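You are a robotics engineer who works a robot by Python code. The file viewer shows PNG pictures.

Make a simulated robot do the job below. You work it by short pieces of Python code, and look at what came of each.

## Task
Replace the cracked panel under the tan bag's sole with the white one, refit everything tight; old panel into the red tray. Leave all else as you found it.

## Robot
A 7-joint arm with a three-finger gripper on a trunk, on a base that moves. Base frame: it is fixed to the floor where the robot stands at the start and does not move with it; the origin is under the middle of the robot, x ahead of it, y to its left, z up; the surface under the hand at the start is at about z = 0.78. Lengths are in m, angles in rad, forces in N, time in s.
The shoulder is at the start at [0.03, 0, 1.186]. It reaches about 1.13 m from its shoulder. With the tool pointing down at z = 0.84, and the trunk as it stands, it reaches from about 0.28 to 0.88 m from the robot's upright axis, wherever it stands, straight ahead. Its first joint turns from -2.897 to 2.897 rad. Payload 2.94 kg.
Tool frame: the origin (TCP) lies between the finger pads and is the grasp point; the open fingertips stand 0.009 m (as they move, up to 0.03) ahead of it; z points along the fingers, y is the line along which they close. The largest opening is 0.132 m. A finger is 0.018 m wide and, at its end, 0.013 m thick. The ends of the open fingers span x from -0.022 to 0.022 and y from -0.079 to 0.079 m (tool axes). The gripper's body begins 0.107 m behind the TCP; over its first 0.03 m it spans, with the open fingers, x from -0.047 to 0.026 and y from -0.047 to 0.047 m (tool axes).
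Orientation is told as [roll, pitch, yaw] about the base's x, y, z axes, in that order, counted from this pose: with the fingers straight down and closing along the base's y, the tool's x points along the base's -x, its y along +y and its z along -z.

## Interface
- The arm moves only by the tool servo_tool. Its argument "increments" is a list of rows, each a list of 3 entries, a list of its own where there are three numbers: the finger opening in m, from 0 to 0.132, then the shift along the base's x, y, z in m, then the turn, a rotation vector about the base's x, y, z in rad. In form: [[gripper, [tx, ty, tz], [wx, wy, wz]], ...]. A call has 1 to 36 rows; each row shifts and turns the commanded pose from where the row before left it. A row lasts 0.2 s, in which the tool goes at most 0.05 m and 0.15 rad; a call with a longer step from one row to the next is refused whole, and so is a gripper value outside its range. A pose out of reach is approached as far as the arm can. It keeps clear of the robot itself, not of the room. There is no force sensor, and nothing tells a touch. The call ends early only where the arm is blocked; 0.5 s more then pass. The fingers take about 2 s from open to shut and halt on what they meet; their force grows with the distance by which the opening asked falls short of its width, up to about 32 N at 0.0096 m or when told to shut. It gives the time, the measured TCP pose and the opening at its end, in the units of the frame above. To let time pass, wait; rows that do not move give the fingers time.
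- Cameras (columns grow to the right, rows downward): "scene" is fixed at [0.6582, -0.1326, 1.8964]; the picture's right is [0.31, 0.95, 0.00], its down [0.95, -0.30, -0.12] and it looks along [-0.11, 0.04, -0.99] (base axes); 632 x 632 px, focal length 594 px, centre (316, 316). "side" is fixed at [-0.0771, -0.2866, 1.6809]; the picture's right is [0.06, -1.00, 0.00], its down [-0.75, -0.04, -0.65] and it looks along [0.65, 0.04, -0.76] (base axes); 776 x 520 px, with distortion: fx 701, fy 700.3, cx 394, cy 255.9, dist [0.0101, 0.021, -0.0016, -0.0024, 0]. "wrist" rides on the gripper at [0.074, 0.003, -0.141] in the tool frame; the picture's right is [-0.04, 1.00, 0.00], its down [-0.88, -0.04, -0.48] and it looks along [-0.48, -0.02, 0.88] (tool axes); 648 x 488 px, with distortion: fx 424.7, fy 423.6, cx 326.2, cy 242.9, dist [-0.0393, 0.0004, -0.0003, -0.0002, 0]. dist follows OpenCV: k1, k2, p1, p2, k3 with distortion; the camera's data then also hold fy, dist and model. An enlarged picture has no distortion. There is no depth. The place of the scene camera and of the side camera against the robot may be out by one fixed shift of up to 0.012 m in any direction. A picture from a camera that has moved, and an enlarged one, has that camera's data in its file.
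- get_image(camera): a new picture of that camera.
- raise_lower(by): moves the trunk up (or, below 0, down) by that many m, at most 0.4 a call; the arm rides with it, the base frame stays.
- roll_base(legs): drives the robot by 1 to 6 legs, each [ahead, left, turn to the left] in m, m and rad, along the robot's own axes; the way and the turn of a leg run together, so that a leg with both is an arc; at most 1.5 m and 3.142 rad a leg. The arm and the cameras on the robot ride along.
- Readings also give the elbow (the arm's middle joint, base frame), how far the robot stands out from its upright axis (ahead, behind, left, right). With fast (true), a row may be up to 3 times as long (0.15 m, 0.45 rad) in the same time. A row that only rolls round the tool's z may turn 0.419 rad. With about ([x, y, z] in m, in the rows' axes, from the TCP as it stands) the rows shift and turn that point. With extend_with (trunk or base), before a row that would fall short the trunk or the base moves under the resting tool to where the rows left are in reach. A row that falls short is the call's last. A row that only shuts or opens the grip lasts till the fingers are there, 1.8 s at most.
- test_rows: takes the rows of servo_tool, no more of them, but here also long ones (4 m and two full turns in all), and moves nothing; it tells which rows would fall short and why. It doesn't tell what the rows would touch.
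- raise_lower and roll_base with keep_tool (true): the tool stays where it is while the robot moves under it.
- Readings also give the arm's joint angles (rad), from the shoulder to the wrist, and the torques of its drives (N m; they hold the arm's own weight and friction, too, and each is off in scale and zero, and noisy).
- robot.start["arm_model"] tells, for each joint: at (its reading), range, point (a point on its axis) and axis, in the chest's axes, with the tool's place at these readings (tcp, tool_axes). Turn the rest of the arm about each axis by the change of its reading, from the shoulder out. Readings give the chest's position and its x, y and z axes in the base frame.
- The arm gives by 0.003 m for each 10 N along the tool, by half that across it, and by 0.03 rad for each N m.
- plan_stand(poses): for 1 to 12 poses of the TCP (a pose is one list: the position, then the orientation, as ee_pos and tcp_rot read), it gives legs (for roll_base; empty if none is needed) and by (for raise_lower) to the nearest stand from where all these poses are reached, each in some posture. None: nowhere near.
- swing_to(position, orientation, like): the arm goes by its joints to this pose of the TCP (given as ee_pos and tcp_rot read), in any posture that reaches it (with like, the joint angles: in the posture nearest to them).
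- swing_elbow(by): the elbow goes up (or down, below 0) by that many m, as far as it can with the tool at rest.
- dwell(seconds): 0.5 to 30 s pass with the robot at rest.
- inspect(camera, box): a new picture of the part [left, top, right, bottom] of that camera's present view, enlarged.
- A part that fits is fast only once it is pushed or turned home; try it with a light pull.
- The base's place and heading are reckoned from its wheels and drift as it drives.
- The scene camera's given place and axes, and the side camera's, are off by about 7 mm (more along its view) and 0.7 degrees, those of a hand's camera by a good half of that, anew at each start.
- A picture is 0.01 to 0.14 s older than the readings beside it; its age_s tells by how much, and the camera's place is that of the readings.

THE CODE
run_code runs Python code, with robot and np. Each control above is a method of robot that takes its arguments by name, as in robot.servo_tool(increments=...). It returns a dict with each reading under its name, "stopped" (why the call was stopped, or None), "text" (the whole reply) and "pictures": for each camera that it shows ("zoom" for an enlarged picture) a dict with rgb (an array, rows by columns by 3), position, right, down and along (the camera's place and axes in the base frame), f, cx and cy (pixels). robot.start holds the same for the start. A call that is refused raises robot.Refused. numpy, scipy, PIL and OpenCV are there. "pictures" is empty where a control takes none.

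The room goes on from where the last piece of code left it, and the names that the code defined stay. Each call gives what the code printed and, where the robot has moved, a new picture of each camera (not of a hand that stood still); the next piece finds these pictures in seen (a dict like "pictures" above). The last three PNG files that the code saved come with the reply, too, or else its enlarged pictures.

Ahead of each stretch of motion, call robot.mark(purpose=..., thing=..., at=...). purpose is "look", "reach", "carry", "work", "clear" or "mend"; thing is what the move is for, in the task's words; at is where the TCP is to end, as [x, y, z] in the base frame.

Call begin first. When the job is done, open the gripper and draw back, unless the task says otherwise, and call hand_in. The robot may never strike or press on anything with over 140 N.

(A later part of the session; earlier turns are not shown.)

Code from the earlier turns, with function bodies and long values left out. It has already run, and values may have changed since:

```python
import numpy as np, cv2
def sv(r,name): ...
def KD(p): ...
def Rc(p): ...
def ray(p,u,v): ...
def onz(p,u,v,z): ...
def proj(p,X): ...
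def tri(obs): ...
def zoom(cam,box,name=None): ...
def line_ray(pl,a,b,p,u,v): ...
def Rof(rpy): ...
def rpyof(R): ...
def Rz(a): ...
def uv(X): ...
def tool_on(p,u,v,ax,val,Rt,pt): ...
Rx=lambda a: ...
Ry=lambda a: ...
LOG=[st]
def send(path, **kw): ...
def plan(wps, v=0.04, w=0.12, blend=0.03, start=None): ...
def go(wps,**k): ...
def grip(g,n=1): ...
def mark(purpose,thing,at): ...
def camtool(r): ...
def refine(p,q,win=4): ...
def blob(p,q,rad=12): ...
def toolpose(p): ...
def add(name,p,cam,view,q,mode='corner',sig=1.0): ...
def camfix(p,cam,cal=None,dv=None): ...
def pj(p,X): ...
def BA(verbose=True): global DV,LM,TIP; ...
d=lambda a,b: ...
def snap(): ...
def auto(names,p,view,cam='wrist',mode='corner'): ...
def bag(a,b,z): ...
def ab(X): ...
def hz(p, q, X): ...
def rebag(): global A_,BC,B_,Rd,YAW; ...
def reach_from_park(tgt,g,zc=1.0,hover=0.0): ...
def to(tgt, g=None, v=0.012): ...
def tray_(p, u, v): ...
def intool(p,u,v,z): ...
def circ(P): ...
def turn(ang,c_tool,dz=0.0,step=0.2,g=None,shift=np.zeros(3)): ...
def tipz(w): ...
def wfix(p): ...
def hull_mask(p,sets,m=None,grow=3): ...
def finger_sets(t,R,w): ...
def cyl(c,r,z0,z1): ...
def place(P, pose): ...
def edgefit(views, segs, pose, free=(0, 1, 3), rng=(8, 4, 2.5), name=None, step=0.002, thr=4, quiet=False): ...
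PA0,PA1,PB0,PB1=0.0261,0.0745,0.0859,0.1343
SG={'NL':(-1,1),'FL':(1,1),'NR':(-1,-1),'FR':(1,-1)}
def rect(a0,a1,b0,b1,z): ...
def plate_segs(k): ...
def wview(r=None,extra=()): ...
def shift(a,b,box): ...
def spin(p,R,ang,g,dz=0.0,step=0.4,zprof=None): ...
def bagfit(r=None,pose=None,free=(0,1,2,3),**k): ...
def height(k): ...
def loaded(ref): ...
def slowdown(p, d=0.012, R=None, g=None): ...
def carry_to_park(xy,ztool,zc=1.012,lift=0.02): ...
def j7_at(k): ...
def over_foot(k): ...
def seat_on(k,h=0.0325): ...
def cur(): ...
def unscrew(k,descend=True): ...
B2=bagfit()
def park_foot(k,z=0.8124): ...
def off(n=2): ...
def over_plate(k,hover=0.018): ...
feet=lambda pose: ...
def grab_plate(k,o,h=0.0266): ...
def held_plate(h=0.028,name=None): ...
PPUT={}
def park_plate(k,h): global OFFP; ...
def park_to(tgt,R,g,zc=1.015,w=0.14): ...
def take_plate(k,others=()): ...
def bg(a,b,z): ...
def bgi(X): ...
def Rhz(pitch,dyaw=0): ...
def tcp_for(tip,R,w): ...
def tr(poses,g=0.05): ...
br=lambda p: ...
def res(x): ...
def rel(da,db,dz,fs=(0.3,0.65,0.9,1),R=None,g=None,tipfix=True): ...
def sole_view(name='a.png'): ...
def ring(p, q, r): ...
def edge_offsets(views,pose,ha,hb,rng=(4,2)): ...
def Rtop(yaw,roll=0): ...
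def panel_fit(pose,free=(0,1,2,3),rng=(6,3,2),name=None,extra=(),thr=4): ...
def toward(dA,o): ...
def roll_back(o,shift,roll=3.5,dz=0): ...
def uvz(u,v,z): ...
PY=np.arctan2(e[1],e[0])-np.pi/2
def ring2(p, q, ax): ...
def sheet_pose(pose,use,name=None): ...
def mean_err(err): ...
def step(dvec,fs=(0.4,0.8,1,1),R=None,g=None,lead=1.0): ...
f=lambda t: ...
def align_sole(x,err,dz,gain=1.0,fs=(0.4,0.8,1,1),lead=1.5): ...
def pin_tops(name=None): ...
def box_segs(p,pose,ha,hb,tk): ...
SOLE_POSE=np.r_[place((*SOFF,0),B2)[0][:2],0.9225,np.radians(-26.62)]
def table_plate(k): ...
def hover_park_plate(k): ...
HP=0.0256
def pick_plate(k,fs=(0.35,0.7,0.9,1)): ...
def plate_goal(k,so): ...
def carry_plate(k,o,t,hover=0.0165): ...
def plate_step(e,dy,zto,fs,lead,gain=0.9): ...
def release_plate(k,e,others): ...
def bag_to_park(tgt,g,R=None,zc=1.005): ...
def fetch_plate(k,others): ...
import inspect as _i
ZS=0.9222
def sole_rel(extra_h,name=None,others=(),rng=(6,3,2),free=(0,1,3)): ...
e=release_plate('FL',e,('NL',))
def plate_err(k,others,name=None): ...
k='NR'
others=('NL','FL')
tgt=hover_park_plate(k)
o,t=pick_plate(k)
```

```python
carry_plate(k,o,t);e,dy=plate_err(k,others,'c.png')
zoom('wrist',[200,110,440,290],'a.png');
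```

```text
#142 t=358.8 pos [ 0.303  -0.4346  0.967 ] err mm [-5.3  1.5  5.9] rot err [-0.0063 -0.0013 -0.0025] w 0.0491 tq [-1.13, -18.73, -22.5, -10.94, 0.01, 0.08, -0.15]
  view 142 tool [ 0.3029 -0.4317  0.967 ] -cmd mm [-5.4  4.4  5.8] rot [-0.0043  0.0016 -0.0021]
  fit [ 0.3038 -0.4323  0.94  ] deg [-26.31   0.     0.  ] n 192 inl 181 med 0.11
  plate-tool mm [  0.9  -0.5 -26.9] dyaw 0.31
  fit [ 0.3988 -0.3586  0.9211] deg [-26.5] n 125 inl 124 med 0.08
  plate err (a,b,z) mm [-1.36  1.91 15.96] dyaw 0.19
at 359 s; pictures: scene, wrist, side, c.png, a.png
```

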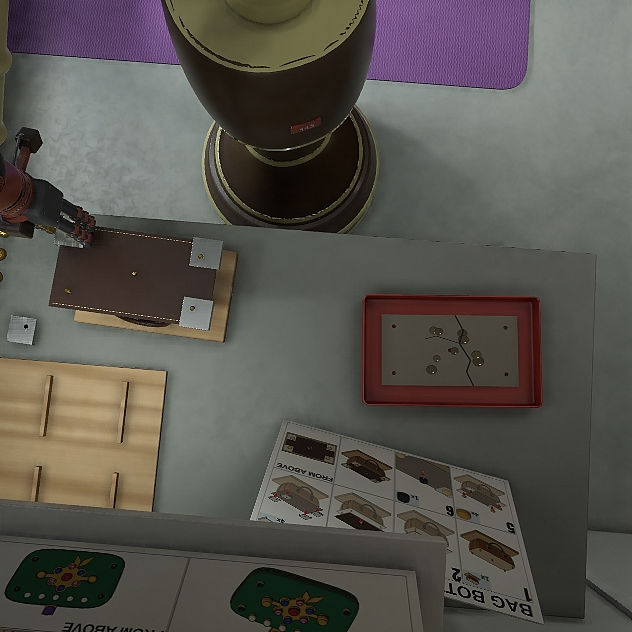

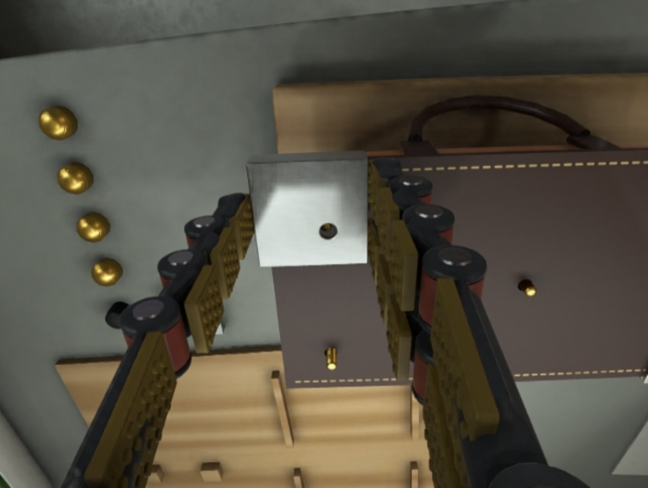

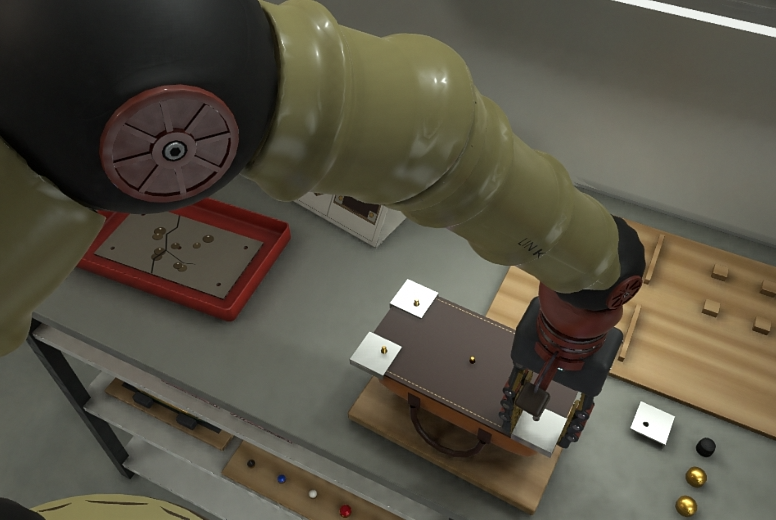

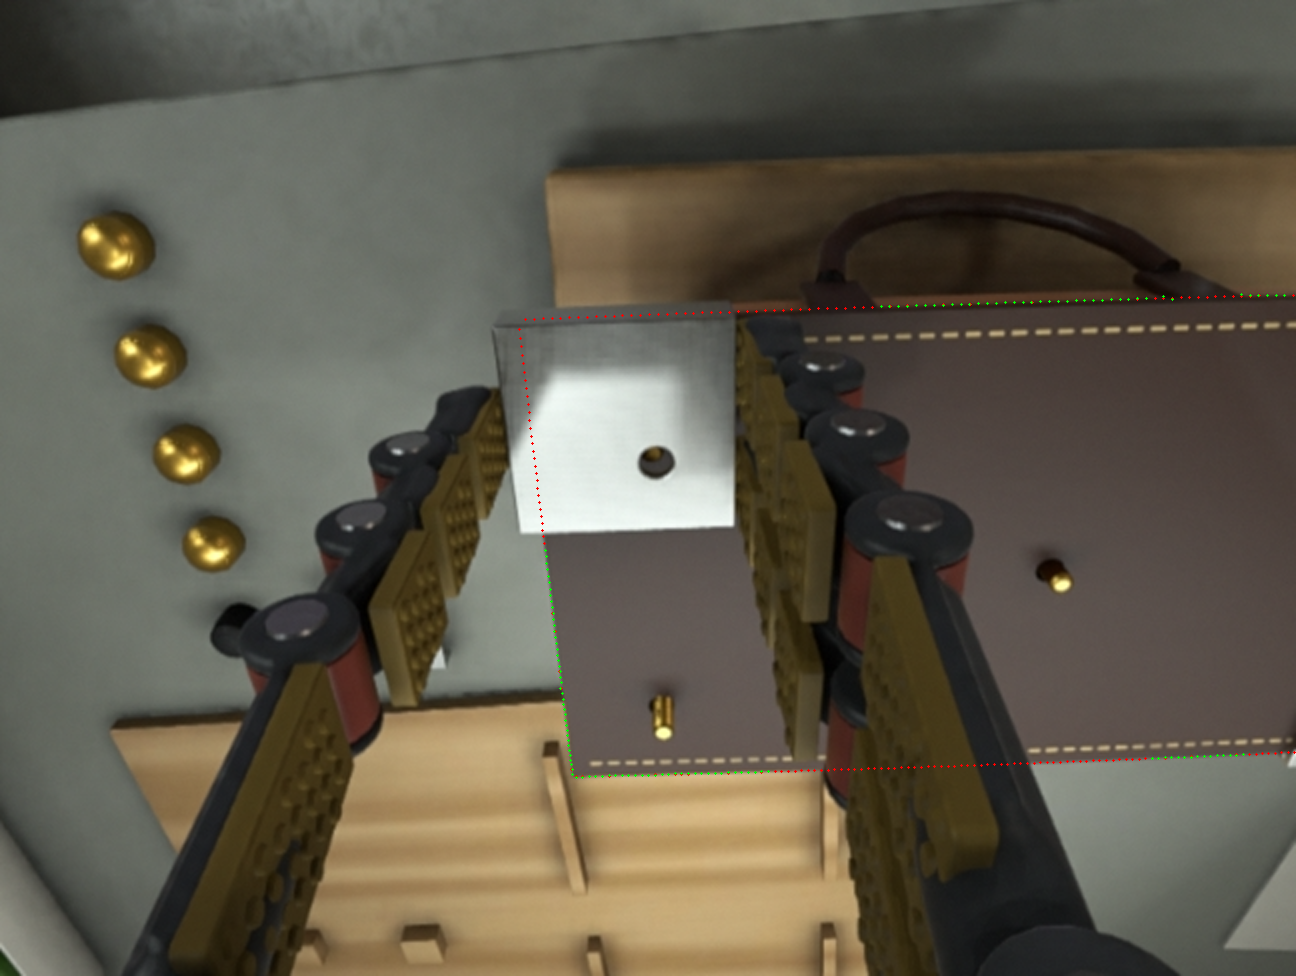

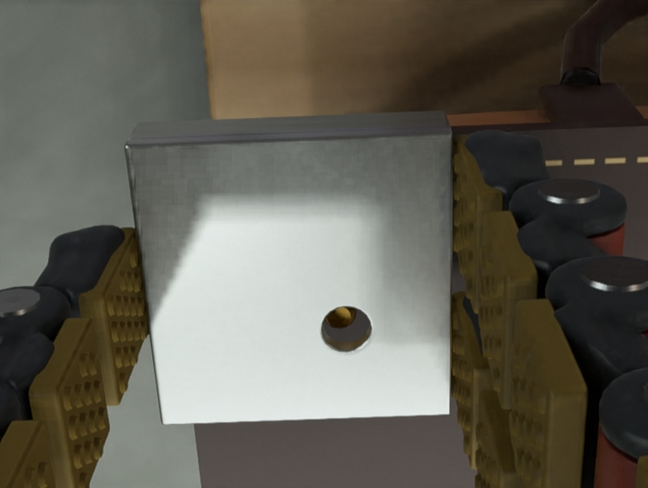

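```python
plate_step(e,dy,0.0100,(0.15,0.5,0.85,1),7,gain=0.8)
e,dy=plate_err(k,others)
zoom('wrist',[200,110,440,290],'a.png');
```

```text
#143 t=359.8 pos [ 0.3035 -0.4367  0.9622] err mm [-5.   1.3  7. ] rot err [-0.0036 -0.0004  0.0001] w 0.0491 tq [0.48, -20.17, -21.53, -10.11, -0.12, -0.28, -0.18]
  view 143 tool [ 0.3042 -0.4356  0.9616] -cmd mm [-4.3  2.4  6.4] rot [-0.0013  0.0011 -0.0002]
  fit [ 0.3051 -0.436   0.9347] deg [-26.41   0.     0.  ] n 192 inl 180 med 0.11
  plate-tool mm [  0.9  -0.4 -26.9] dyaw 0.26
  fit [ 0.3992 -0.3592  0.922 ] deg [-26.63] n 131 inl 128 med 0.1
  plate err (a,b,z) mm [ 1.17 -0.53  9.74] dyaw 0.22
at 360 s; pictures: scene, wrist, side, a.png
```

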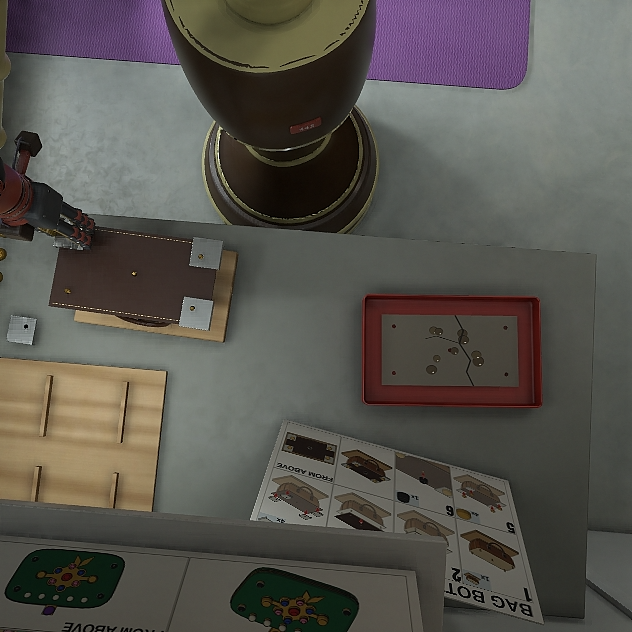

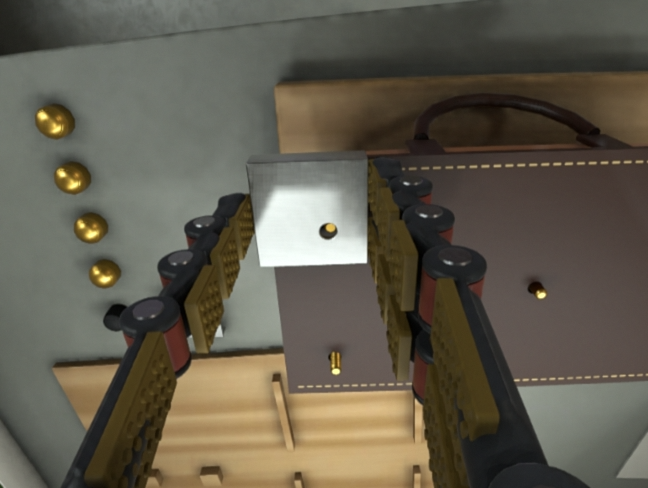

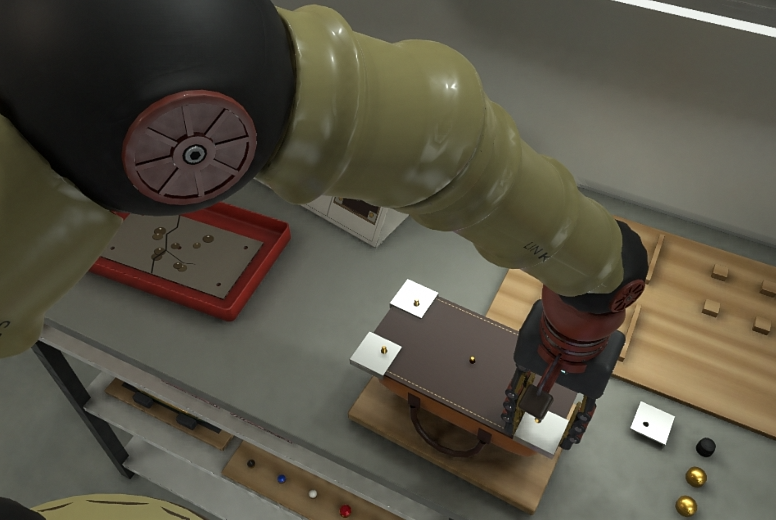

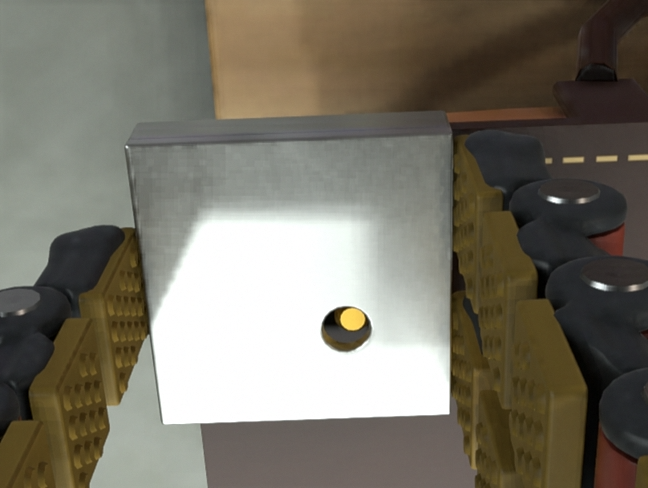

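```python
plate_step(e,dy,0.0008,(0.05,0.3,0.65,0.9,1),20)
e,dy=plate_err(k,others)
zoom('wrist',[200,110,440,290],'a.png');
```

```text
#144 t=361.3 pos [ 0.3037 -0.436   0.9518] err mm [-4.1  1.1  5.5] rot err [-0.0063 -0.0013  0.0016] w 0.0491 tq [0.06, -19.19, -20.49, -8.74, 0.01, 0.22, -0.25]
  view 144 tool [ 0.3043 -0.4367  0.9525] -cmd mm [-3.5  0.3  6.3] rot [-0.0038  0.0002  0.003 ]
  fit [ 0.3052 -0.4372  0.9258] deg [-26.38   0.     0.  ] n 192 inl 181 med 0.1
  plate-tool mm [  0.8  -0.4 -26.7] dyaw 0.29
  fit [ 0.3965 -0.3585  0.9249] deg [-26.58] n 123 inl 121 med 0.08
  plate err (a,b,z) mm [ 4.42 -1.   -2.12] dyaw 0.2
at 361 s; pictures: scene, wrist, side, a.png
```

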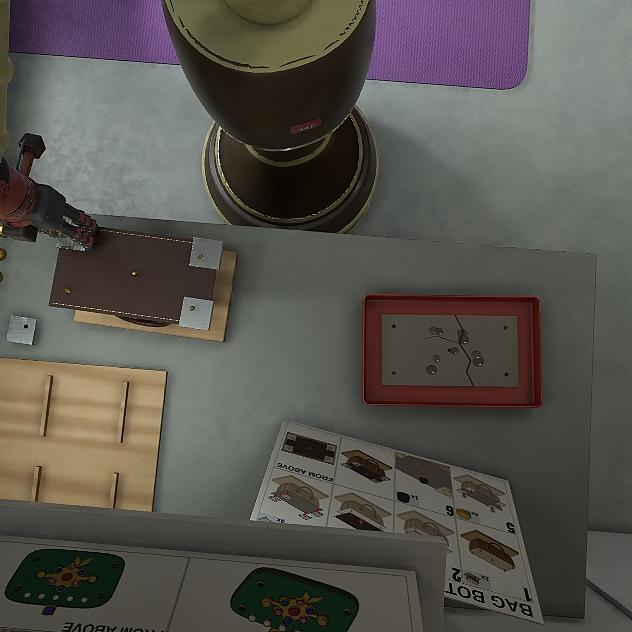

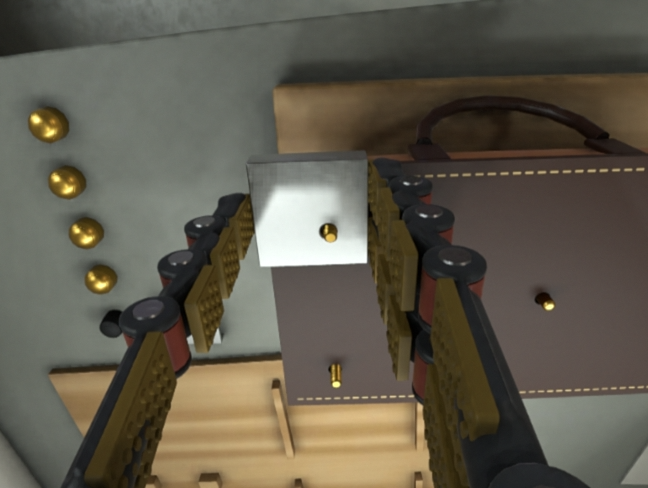

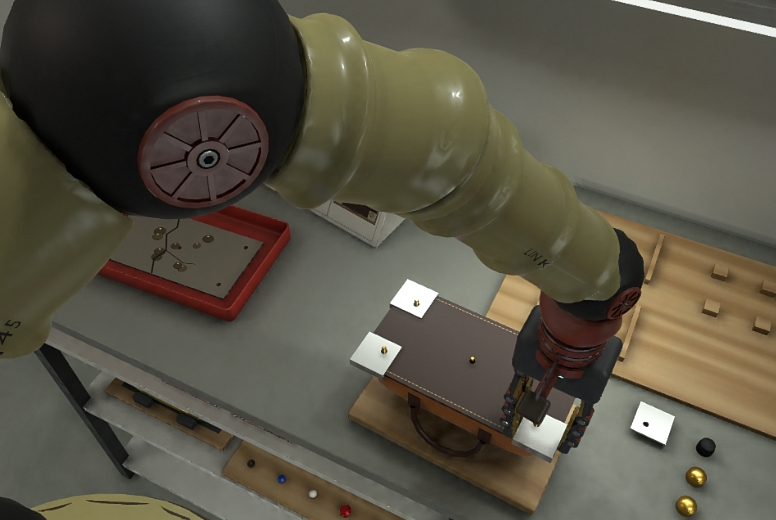

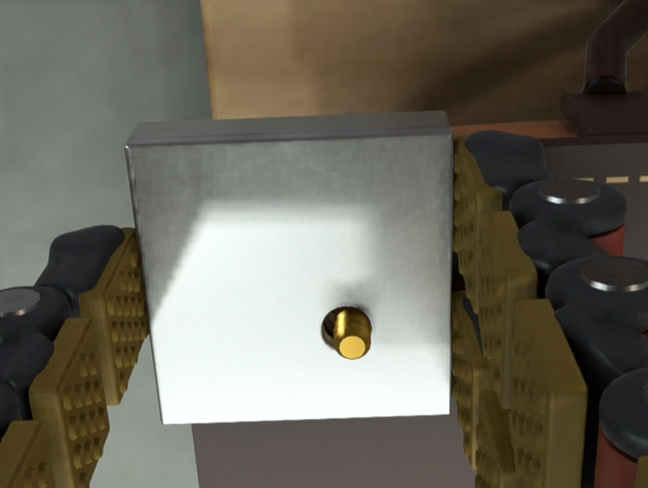

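```python
def plate_err(k,others,name=None):
    o,t=held_plate(HP);so=sole_rel(t[2]-o[2],name,others,free=(0,1,3));e=o[:3]-plate_goal(k,so)
    print('  plate err (a,b,z) mm',np.round(Rz(-PY)@e*1e3,2),'dyaw',round(np.degrees(o[3]-so[3]),2));return e,o[3]-so[3]
e,dy=plate_err(k,others,'c.png')
```

```text
fit [ 0.3052 -0.4372  0.9258] deg [-26.38   0.     0.  ] n 192 inl 181 med 0.1
  plate-tool mm [  0.8  -0.4 -26.7] dyaw 0.29
  fit [ 0.397  -0.3593  0.9222] deg [-26.5] n 77 inl 75 med 0.07
  plate err (a,b,z) mm [ 3.47 -0.4   0.61] dyaw 0.12
at 361 s; pictures: c.png
```

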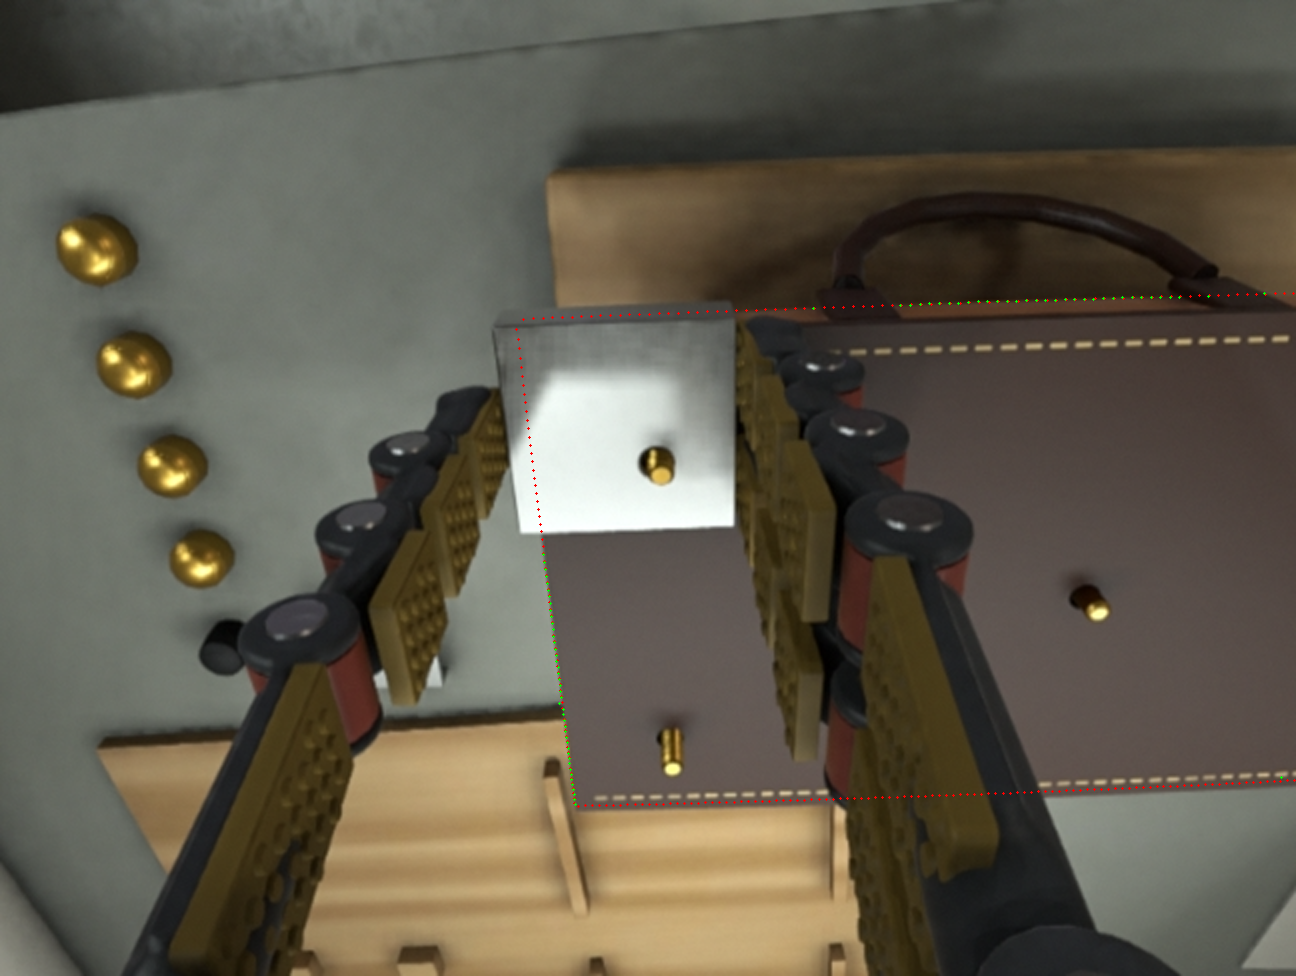

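```python
def sole_rel(extra_h,name=None,others=(),rng=(6,3,2),free=(0,1,3)):
    t,R=LOG[-1]['tp'];c=t+R@[0,0,extra_h];p=wfix(LOG[-1]['pictures']['wrist'])
    ex=[[c+R@np.array([x,y,z]) for x in (-.0265,.0265) for y in (-.0265,.0265) for z in (0,.012)]]
    for k in others: ex.append(list(place([(SG[k][0]*a,SG[k][1]*b,z) for a in (PA0-.002,PA1+.003) for b in (PB0-.002,PB1+.003) for z in (0,-0.012)],B2)))
    s0=np.array(SOLE_POSE,float);s0[2]=ZS
    sg=[s for s in box_segs(p,s0,0.0710,0.1308,0.004) if not (s[0][0]<0 and s[1][0]<0)]
    return edgefit([wview(None,ex)],sg,s0,free=free,rng=rng,name=name)
e,dy=plate_err(k,others,'c.png')
```

```text
fit [ 0.3052 -0.4372  0.9258] deg [-26.38   0.     0.  ] n 192 inl 181 med 0.1
  plate-tool mm [  0.8  -0.4 -26.7] dyaw 0.29
  fit [ 0.3991 -0.3603  0.9222] deg [-26.58] n 90 inl 89 med 0.06
  plate err (a,b,z) mm [ 1.22 -0.51  0.61] dyaw 0.2
at 361 s; pictures: c.png
```

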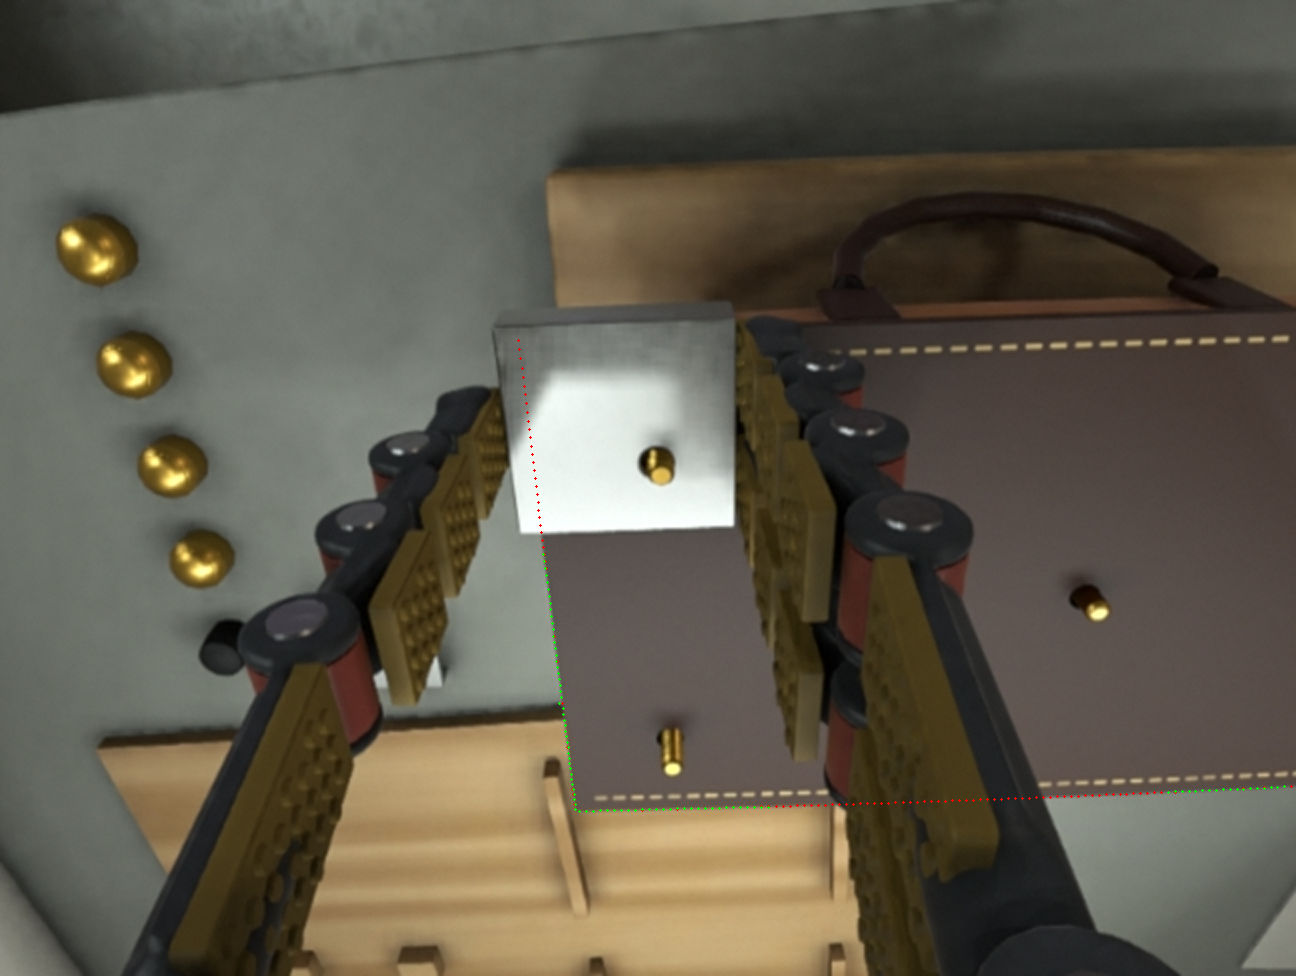

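```python
e=release_plate(k,e,others)
```

```text
#145 t=362.4 pos [ 0.303  -0.4351  0.9516] err mm [-4.5  1.2  5.3] rot err [-0.0013 -0.0004  0.0006] w 0.0578 tq [0.01, -18.92, -22.18, -10.33, 0.03, -0.03, -0.21]
  view 145 tool [ 0.3016 -0.4335  0.9514] -cmd mm [-5.9  2.8  5.1] rot [-0.0007  0.0007  0.0013]
  fit [ 0.3027 -0.4346  0.9235] deg [-27.18   0.     0.  ] n 192 inl 184 med 0.11
  plate-tool mm [  1.   -1.1 -27.8] dyaw -0.41
  fit [ 0.3965 -0.3588  0.9222] deg [-26.78] n 93 inl 93 med 0.08
  plate err (a,b,z) mm [ 1.26  0.34 -1.66] dyaw -0.41
at 362 s; pictures: scene, wrist, side, a.png
```

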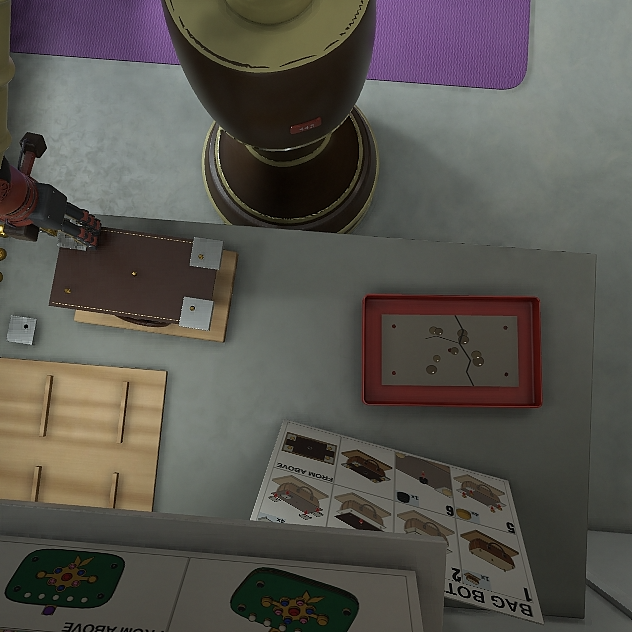

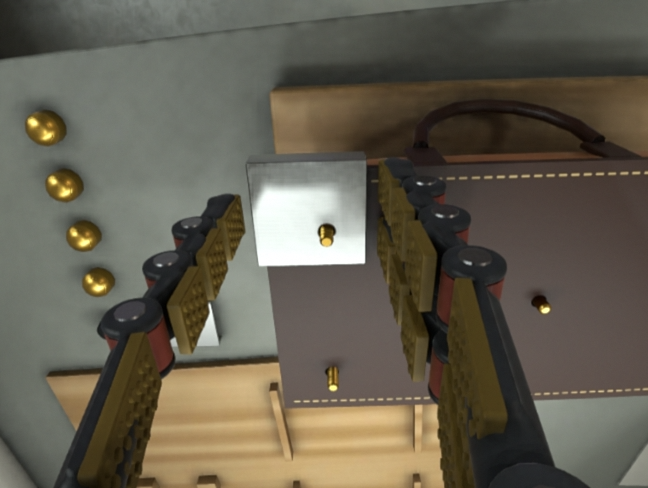

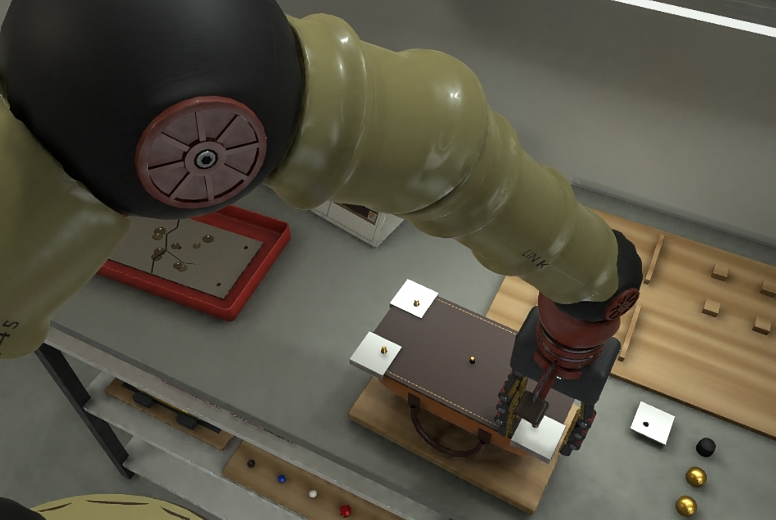

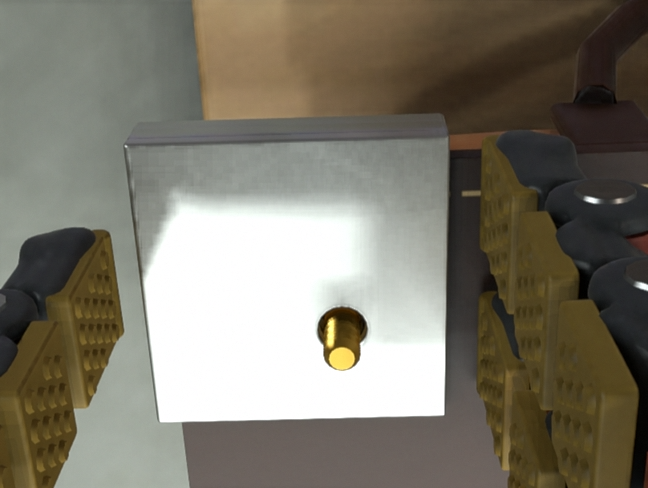

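```python
k='FR';others=('NL','FL','NR')
tgt=hover_park_plate(k);mark('reach','corner plate',tgt-[0,0,0.016]);bag_to_park(tgt,0.06)
o=table_plate(k)
```

```text
#146 t=365.0 pos [ 0.398  -0.6216  0.8338] err mm [-2.9 -0.3  5.1] rot err [ 0.0022  0.0045 -0.0029] w 0.0604 tq [-0.51, -33.45, -24.6, -11.11, 0.04, 0.07, -0.28]
  view 146 tool [ 0.3976 -0.6204  0.8334] -cmd mm [-3.3  1.   4.7] rot [ 0.001   0.0036 -0.0026]
  fit [ 0.3973 -0.6193  0.7908] deg [-26.55] n 192 inl 192 med 0.09
  rel [ -0.2   1.1 -42.6]
at 365 s; pictures: scene, wrist, side
```

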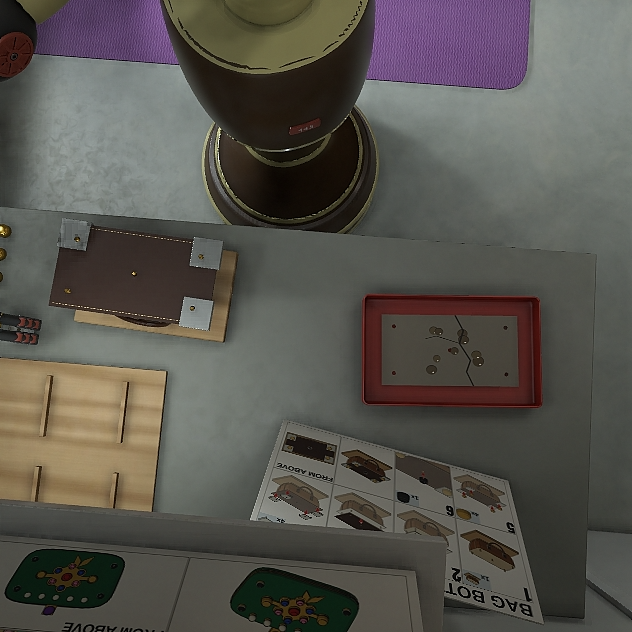

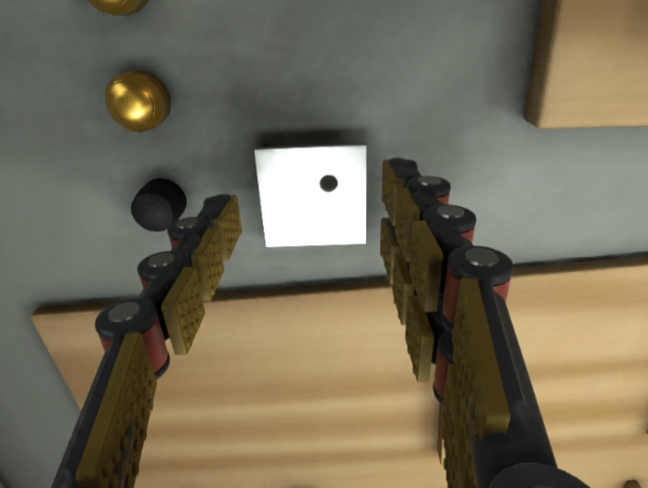

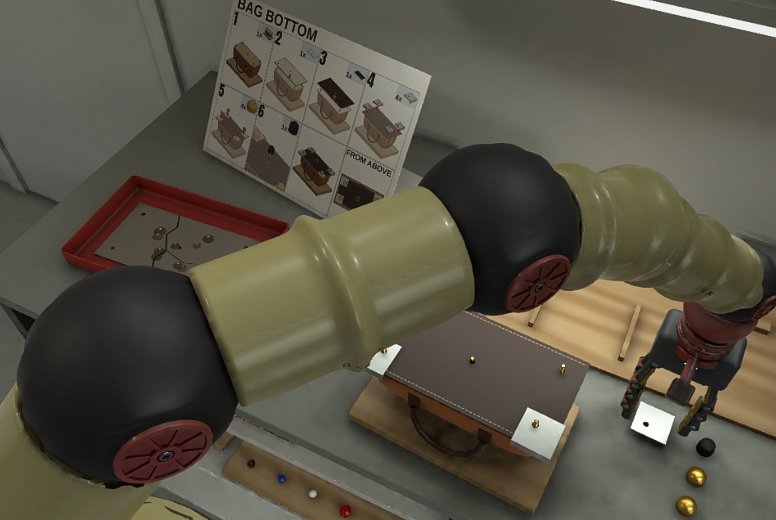

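```python
o,t=pick_plate(k)
assert abs((o[2]-t[2])+0.0265)<0.0012
carry_plate(k,o,t);e,dy=plate_err(k,others,'c.png')
zoom('wrist',[200,110,440,290],'a.png');
```

```text
fit [ 0.3973 -0.6193  0.7908] deg [-26.55] n 192 inl 192 med 0.09
  rel [ -0.2   1.1 -42.6]
#147 t=366.7 pos [ 0.3953 -0.6195  0.8181] err mm [-5.3  0.8  6.4] rot err [ 0.0022  0.0045 -0.0051] w 0.0573 tq [-0.41, -33.49, -24.67, -10.69, 0.09, 0.18, -0.21]
  view 147 tool [ 0.3952 -0.6186  0.8189] -cmd mm [-5.5  1.7  7.2] rot [ 0.0022  0.0042 -0.005 ]
  fit [ 0.3966 -0.6195  0.7909] deg [-26.62] n 192 inl 192 med 0.11
  h 0.02794352624895302
#148 t=367.2 pos [ 0.3948 -0.6188  0.8144] err mm [-5.8  1.5  5.1] rot err [ 0.0022  0.0045 -0.0051] w 0.0573 tq [-0.72, -34.29, -24.41, -11.05, 0.08, 0.02, -0.19]
#149 t=368.6 pos [ 0.3944 -0.6188  0.8142] err mm [-6.2  1.5  4.9] rot err [0.004  0.0014 0.0018] w 0.0487 tq [-0.67, -33.12, -24.8, -11.33, 0.07, -0.01, -0.19]
  view 149 tool [ 0.3952 -0.6186  0.8164] -cmd mm [-5.4  1.7  7.1] rot [0.0046 0.0031 0.0008]
  fit [ 0.3963 -0.6189  0.791 ] deg [-26.43   0.     0.  ] n 192 inl 192 med 0.12
  plate-tool mm [  1.   -0.3 -25.4] dyaw -0.07
#150 t=371.4 pos [ 0.3947 -0.4812  0.9655] err mm [-3.9  1.   6.3] rot err [0.0013 0.0004 0.0052] w 0.0487 tq [-0.74, -24.92, -24.09, -11.36, 0.11, 0.13, -0.2]
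  view 150 tool [ 0.3943 -0.4809  0.9662] -cmd mm [-4.3  1.3  6.9] rot [0.0012 0.0013 0.003 ]
  fit [ 0.3952 -0.4812  0.9414] deg [-26.35   0.     0.  ] n 191 inl 190 med 0.11
  plate-tool mm [  0.9  -0.3 -24.8] dyaw 0.07
  fit [ 0.3989 -0.3602  0.9222] deg [-26.74] n 61 inl 61 med 0.06
  plate err (a,b,z) mm [ 0.65  0.59 16.15] dyaw 0.38
at 371 s; pictures: scene, wrist, side, c.png, a.png
```

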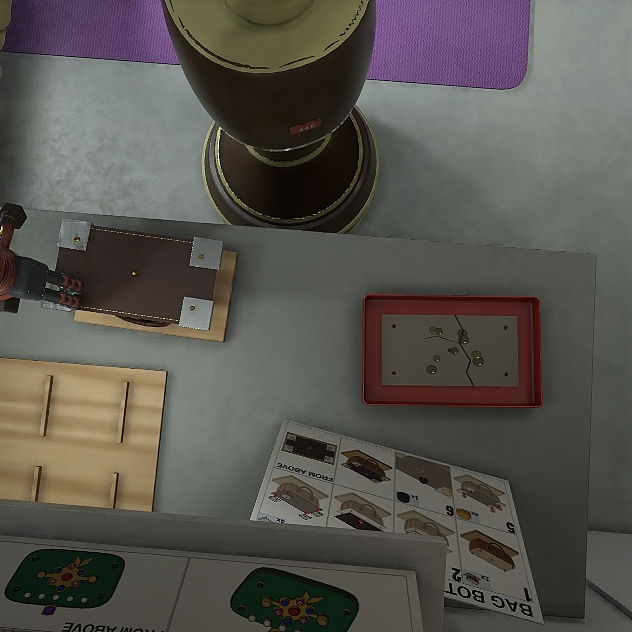

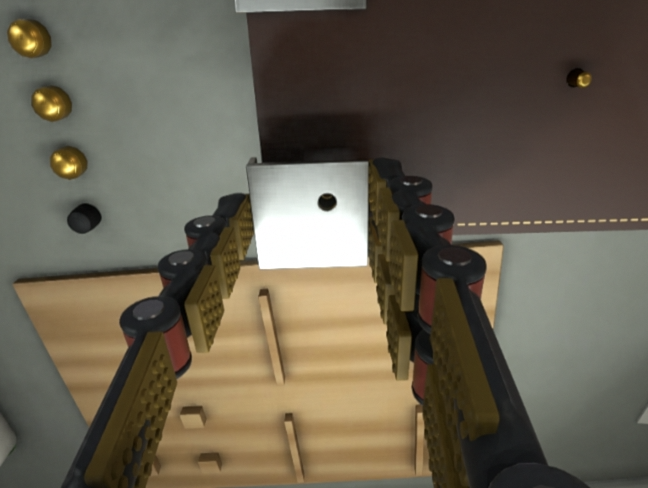

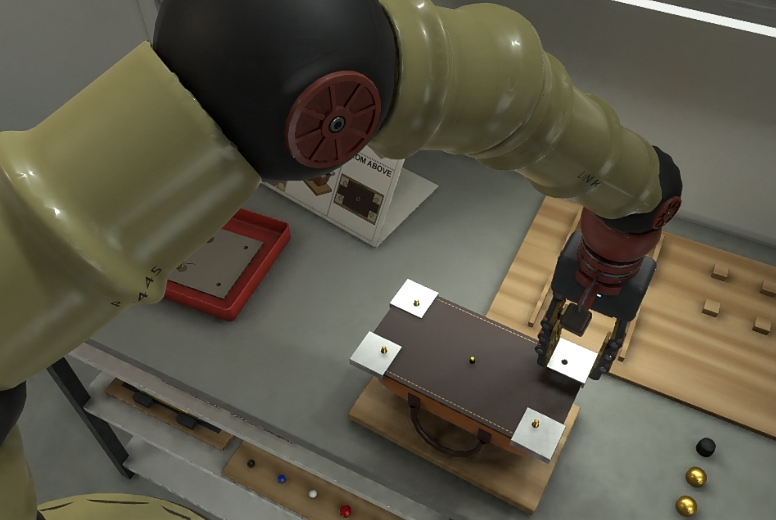

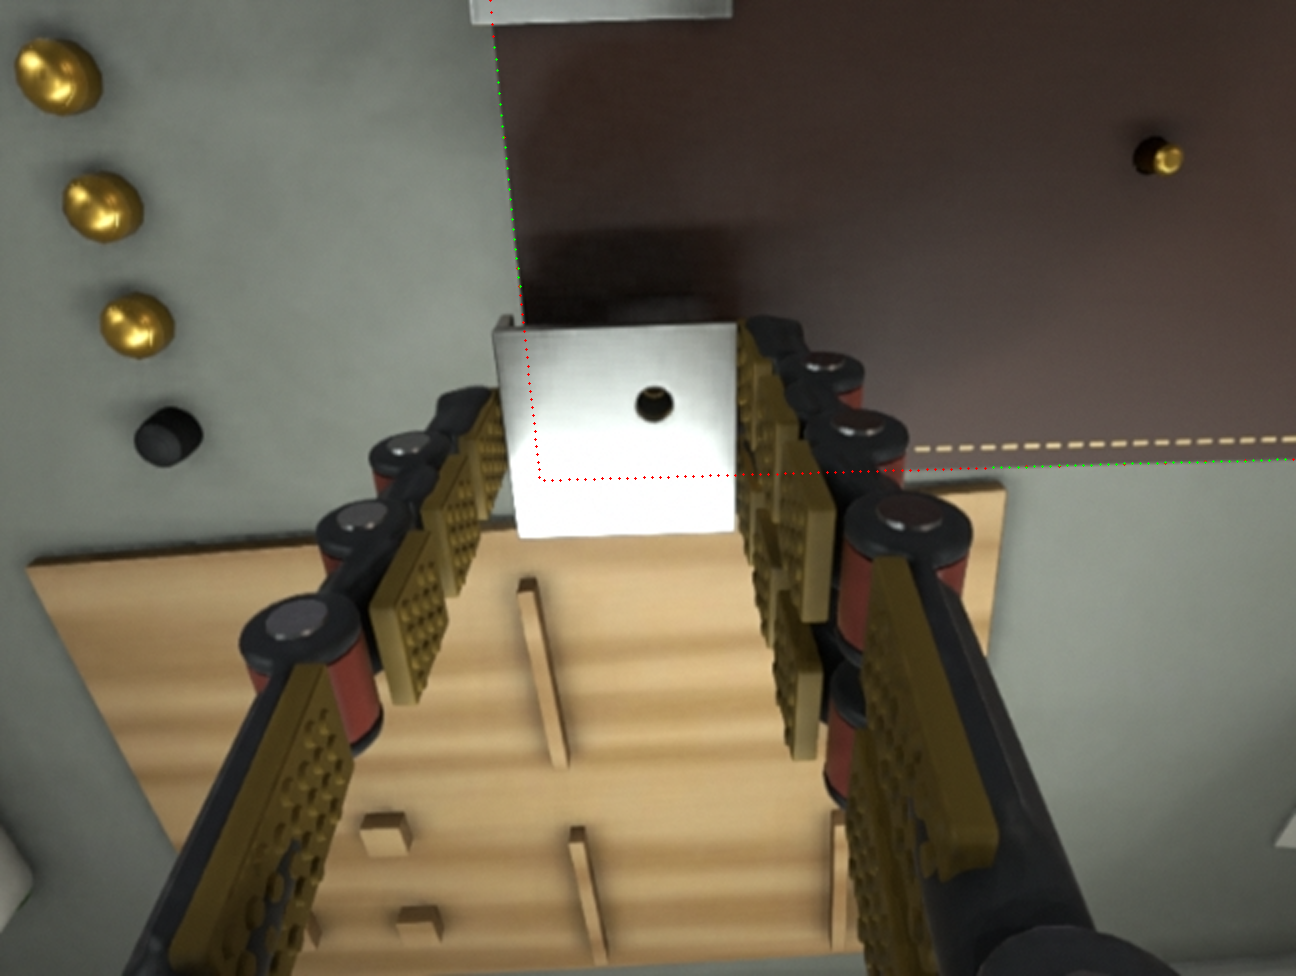

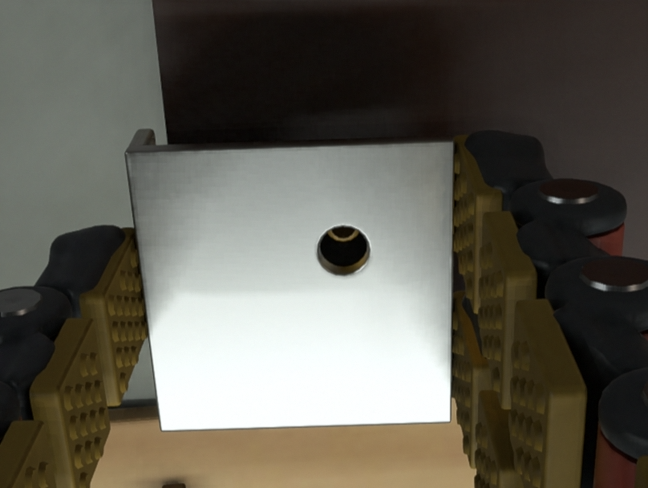

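```python
plate_step(e,dy,0.0100,(0.15,0.5,0.85,1),7,gain=0.6)
e,dy=plate_err(k,others)
zoom('wrist',[200,110,440,290],'a.png');
```

```text
#151 t=372.5 pos [ 0.3946 -0.4812  0.96  ] err mm [-3.5  1.1  6.9] rot err [0.     0.0022 0.0002] w 0.0487 tq [-1.16, -25.64, -23.96, -11.11, -0.04, 0.0, -0.19]
  view 151 tool [ 0.3935 -0.4801  0.9599] -cmd mm [-4.6  2.2  6.9] rot [0.0028 0.0024 0.001 ]
  fit [ 0.3943 -0.4804  0.9352] deg [-26.71   0.     0.  ] n 191 inl 190 med 0.11
  plate-tool mm [  0.8  -0.3 -24.7] dyaw 0.06
  fit [ 0.3984 -0.3591  0.9222] deg [-26.54] n 56 inl 56 med 0.06
  plate err (a,b,z) mm [ 0.02 -0.05 10.05] dyaw -0.17
at 373 s; pictures: scene, wrist, side, a.png
```

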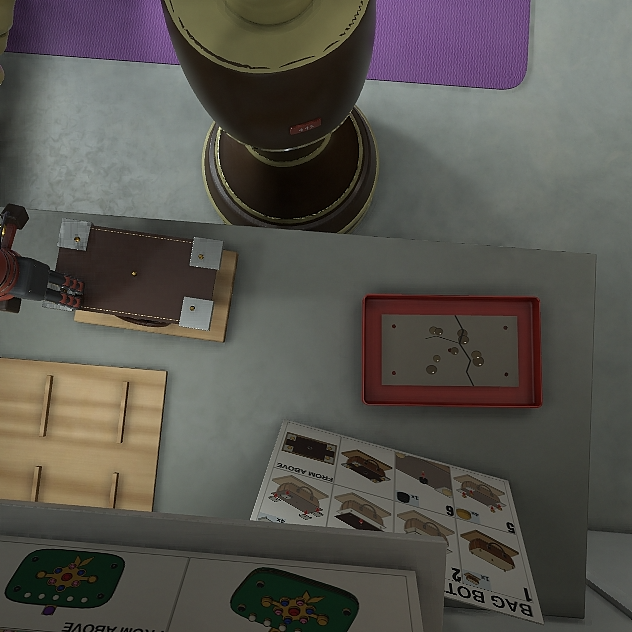

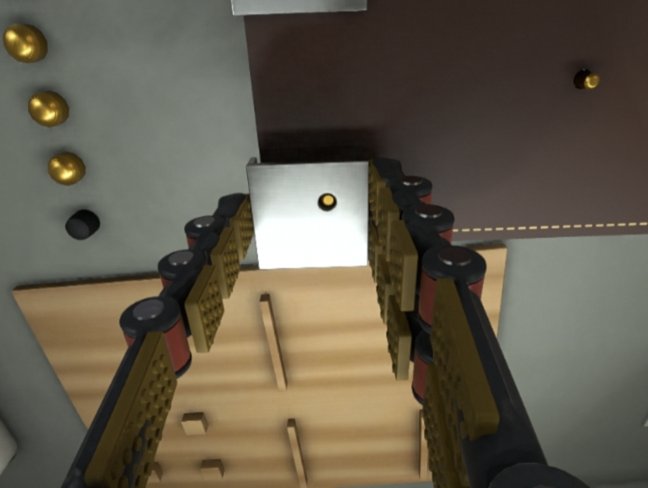

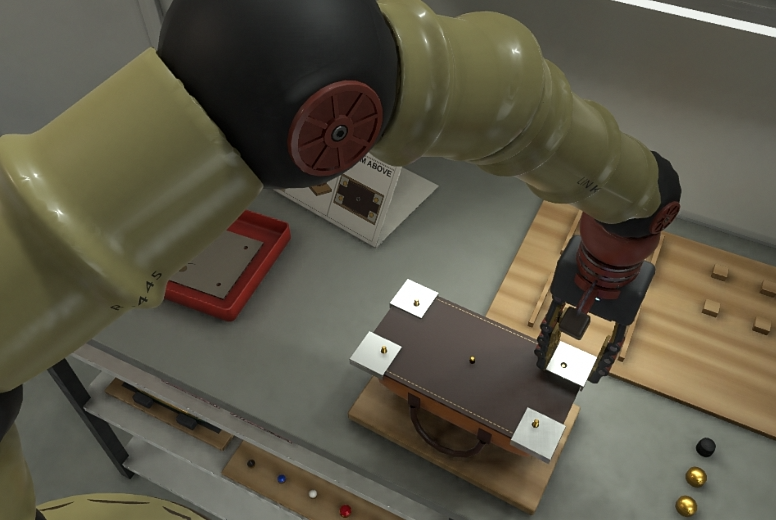

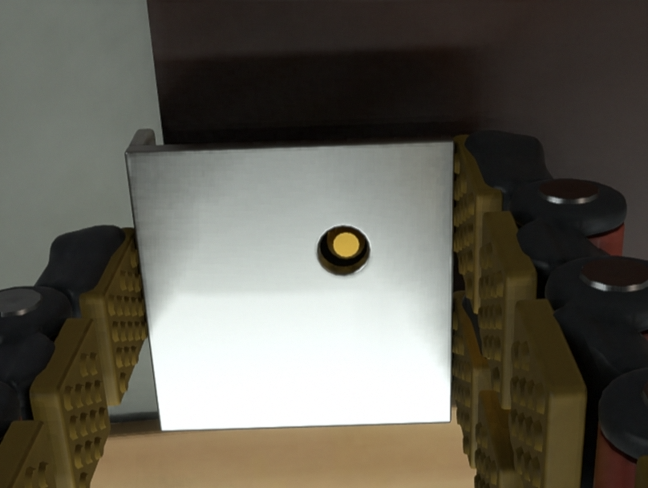

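```python
plate_step(e,dy,0.0026,(0.1,0.4,0.8,1),20)
e,dy=plate_err(k,others)
zoom('wrist',[200,110,440,290],'a.png');
```

```text
#152 t=373.9 pos [ 0.3924 -0.481   0.9524] err mm [-5.7  1.3  6.8] rot err [ 0.0009  0.0018 -0.0024] w 0.0487 tq [-0.22, -24.7, -23.51, -11.15, 0.02, -0.14, -0.23]
  view 152 tool [ 0.3926 -0.4797  0.9522] -cmd mm [-5.5  2.5  6.6] rot [ 0.0061  0.0022 -0.0016]
  fit [ 0.3935 -0.4799  0.9273] deg [-26.7   0.    0. ] n 192 inl 186 med 0.08
  plate-tool mm [  0.9  -0.2 -25. ] dyaw 0.06
  fit [ 0.3984 -0.3588  0.9222] deg [-26.66] n 54 inl 54 med 0.06
  plate err (a,b,z) mm [-0.51 -0.19  2.06] dyaw -0.05
at 374 s; pictures: scene, wrist, side, a.png
```

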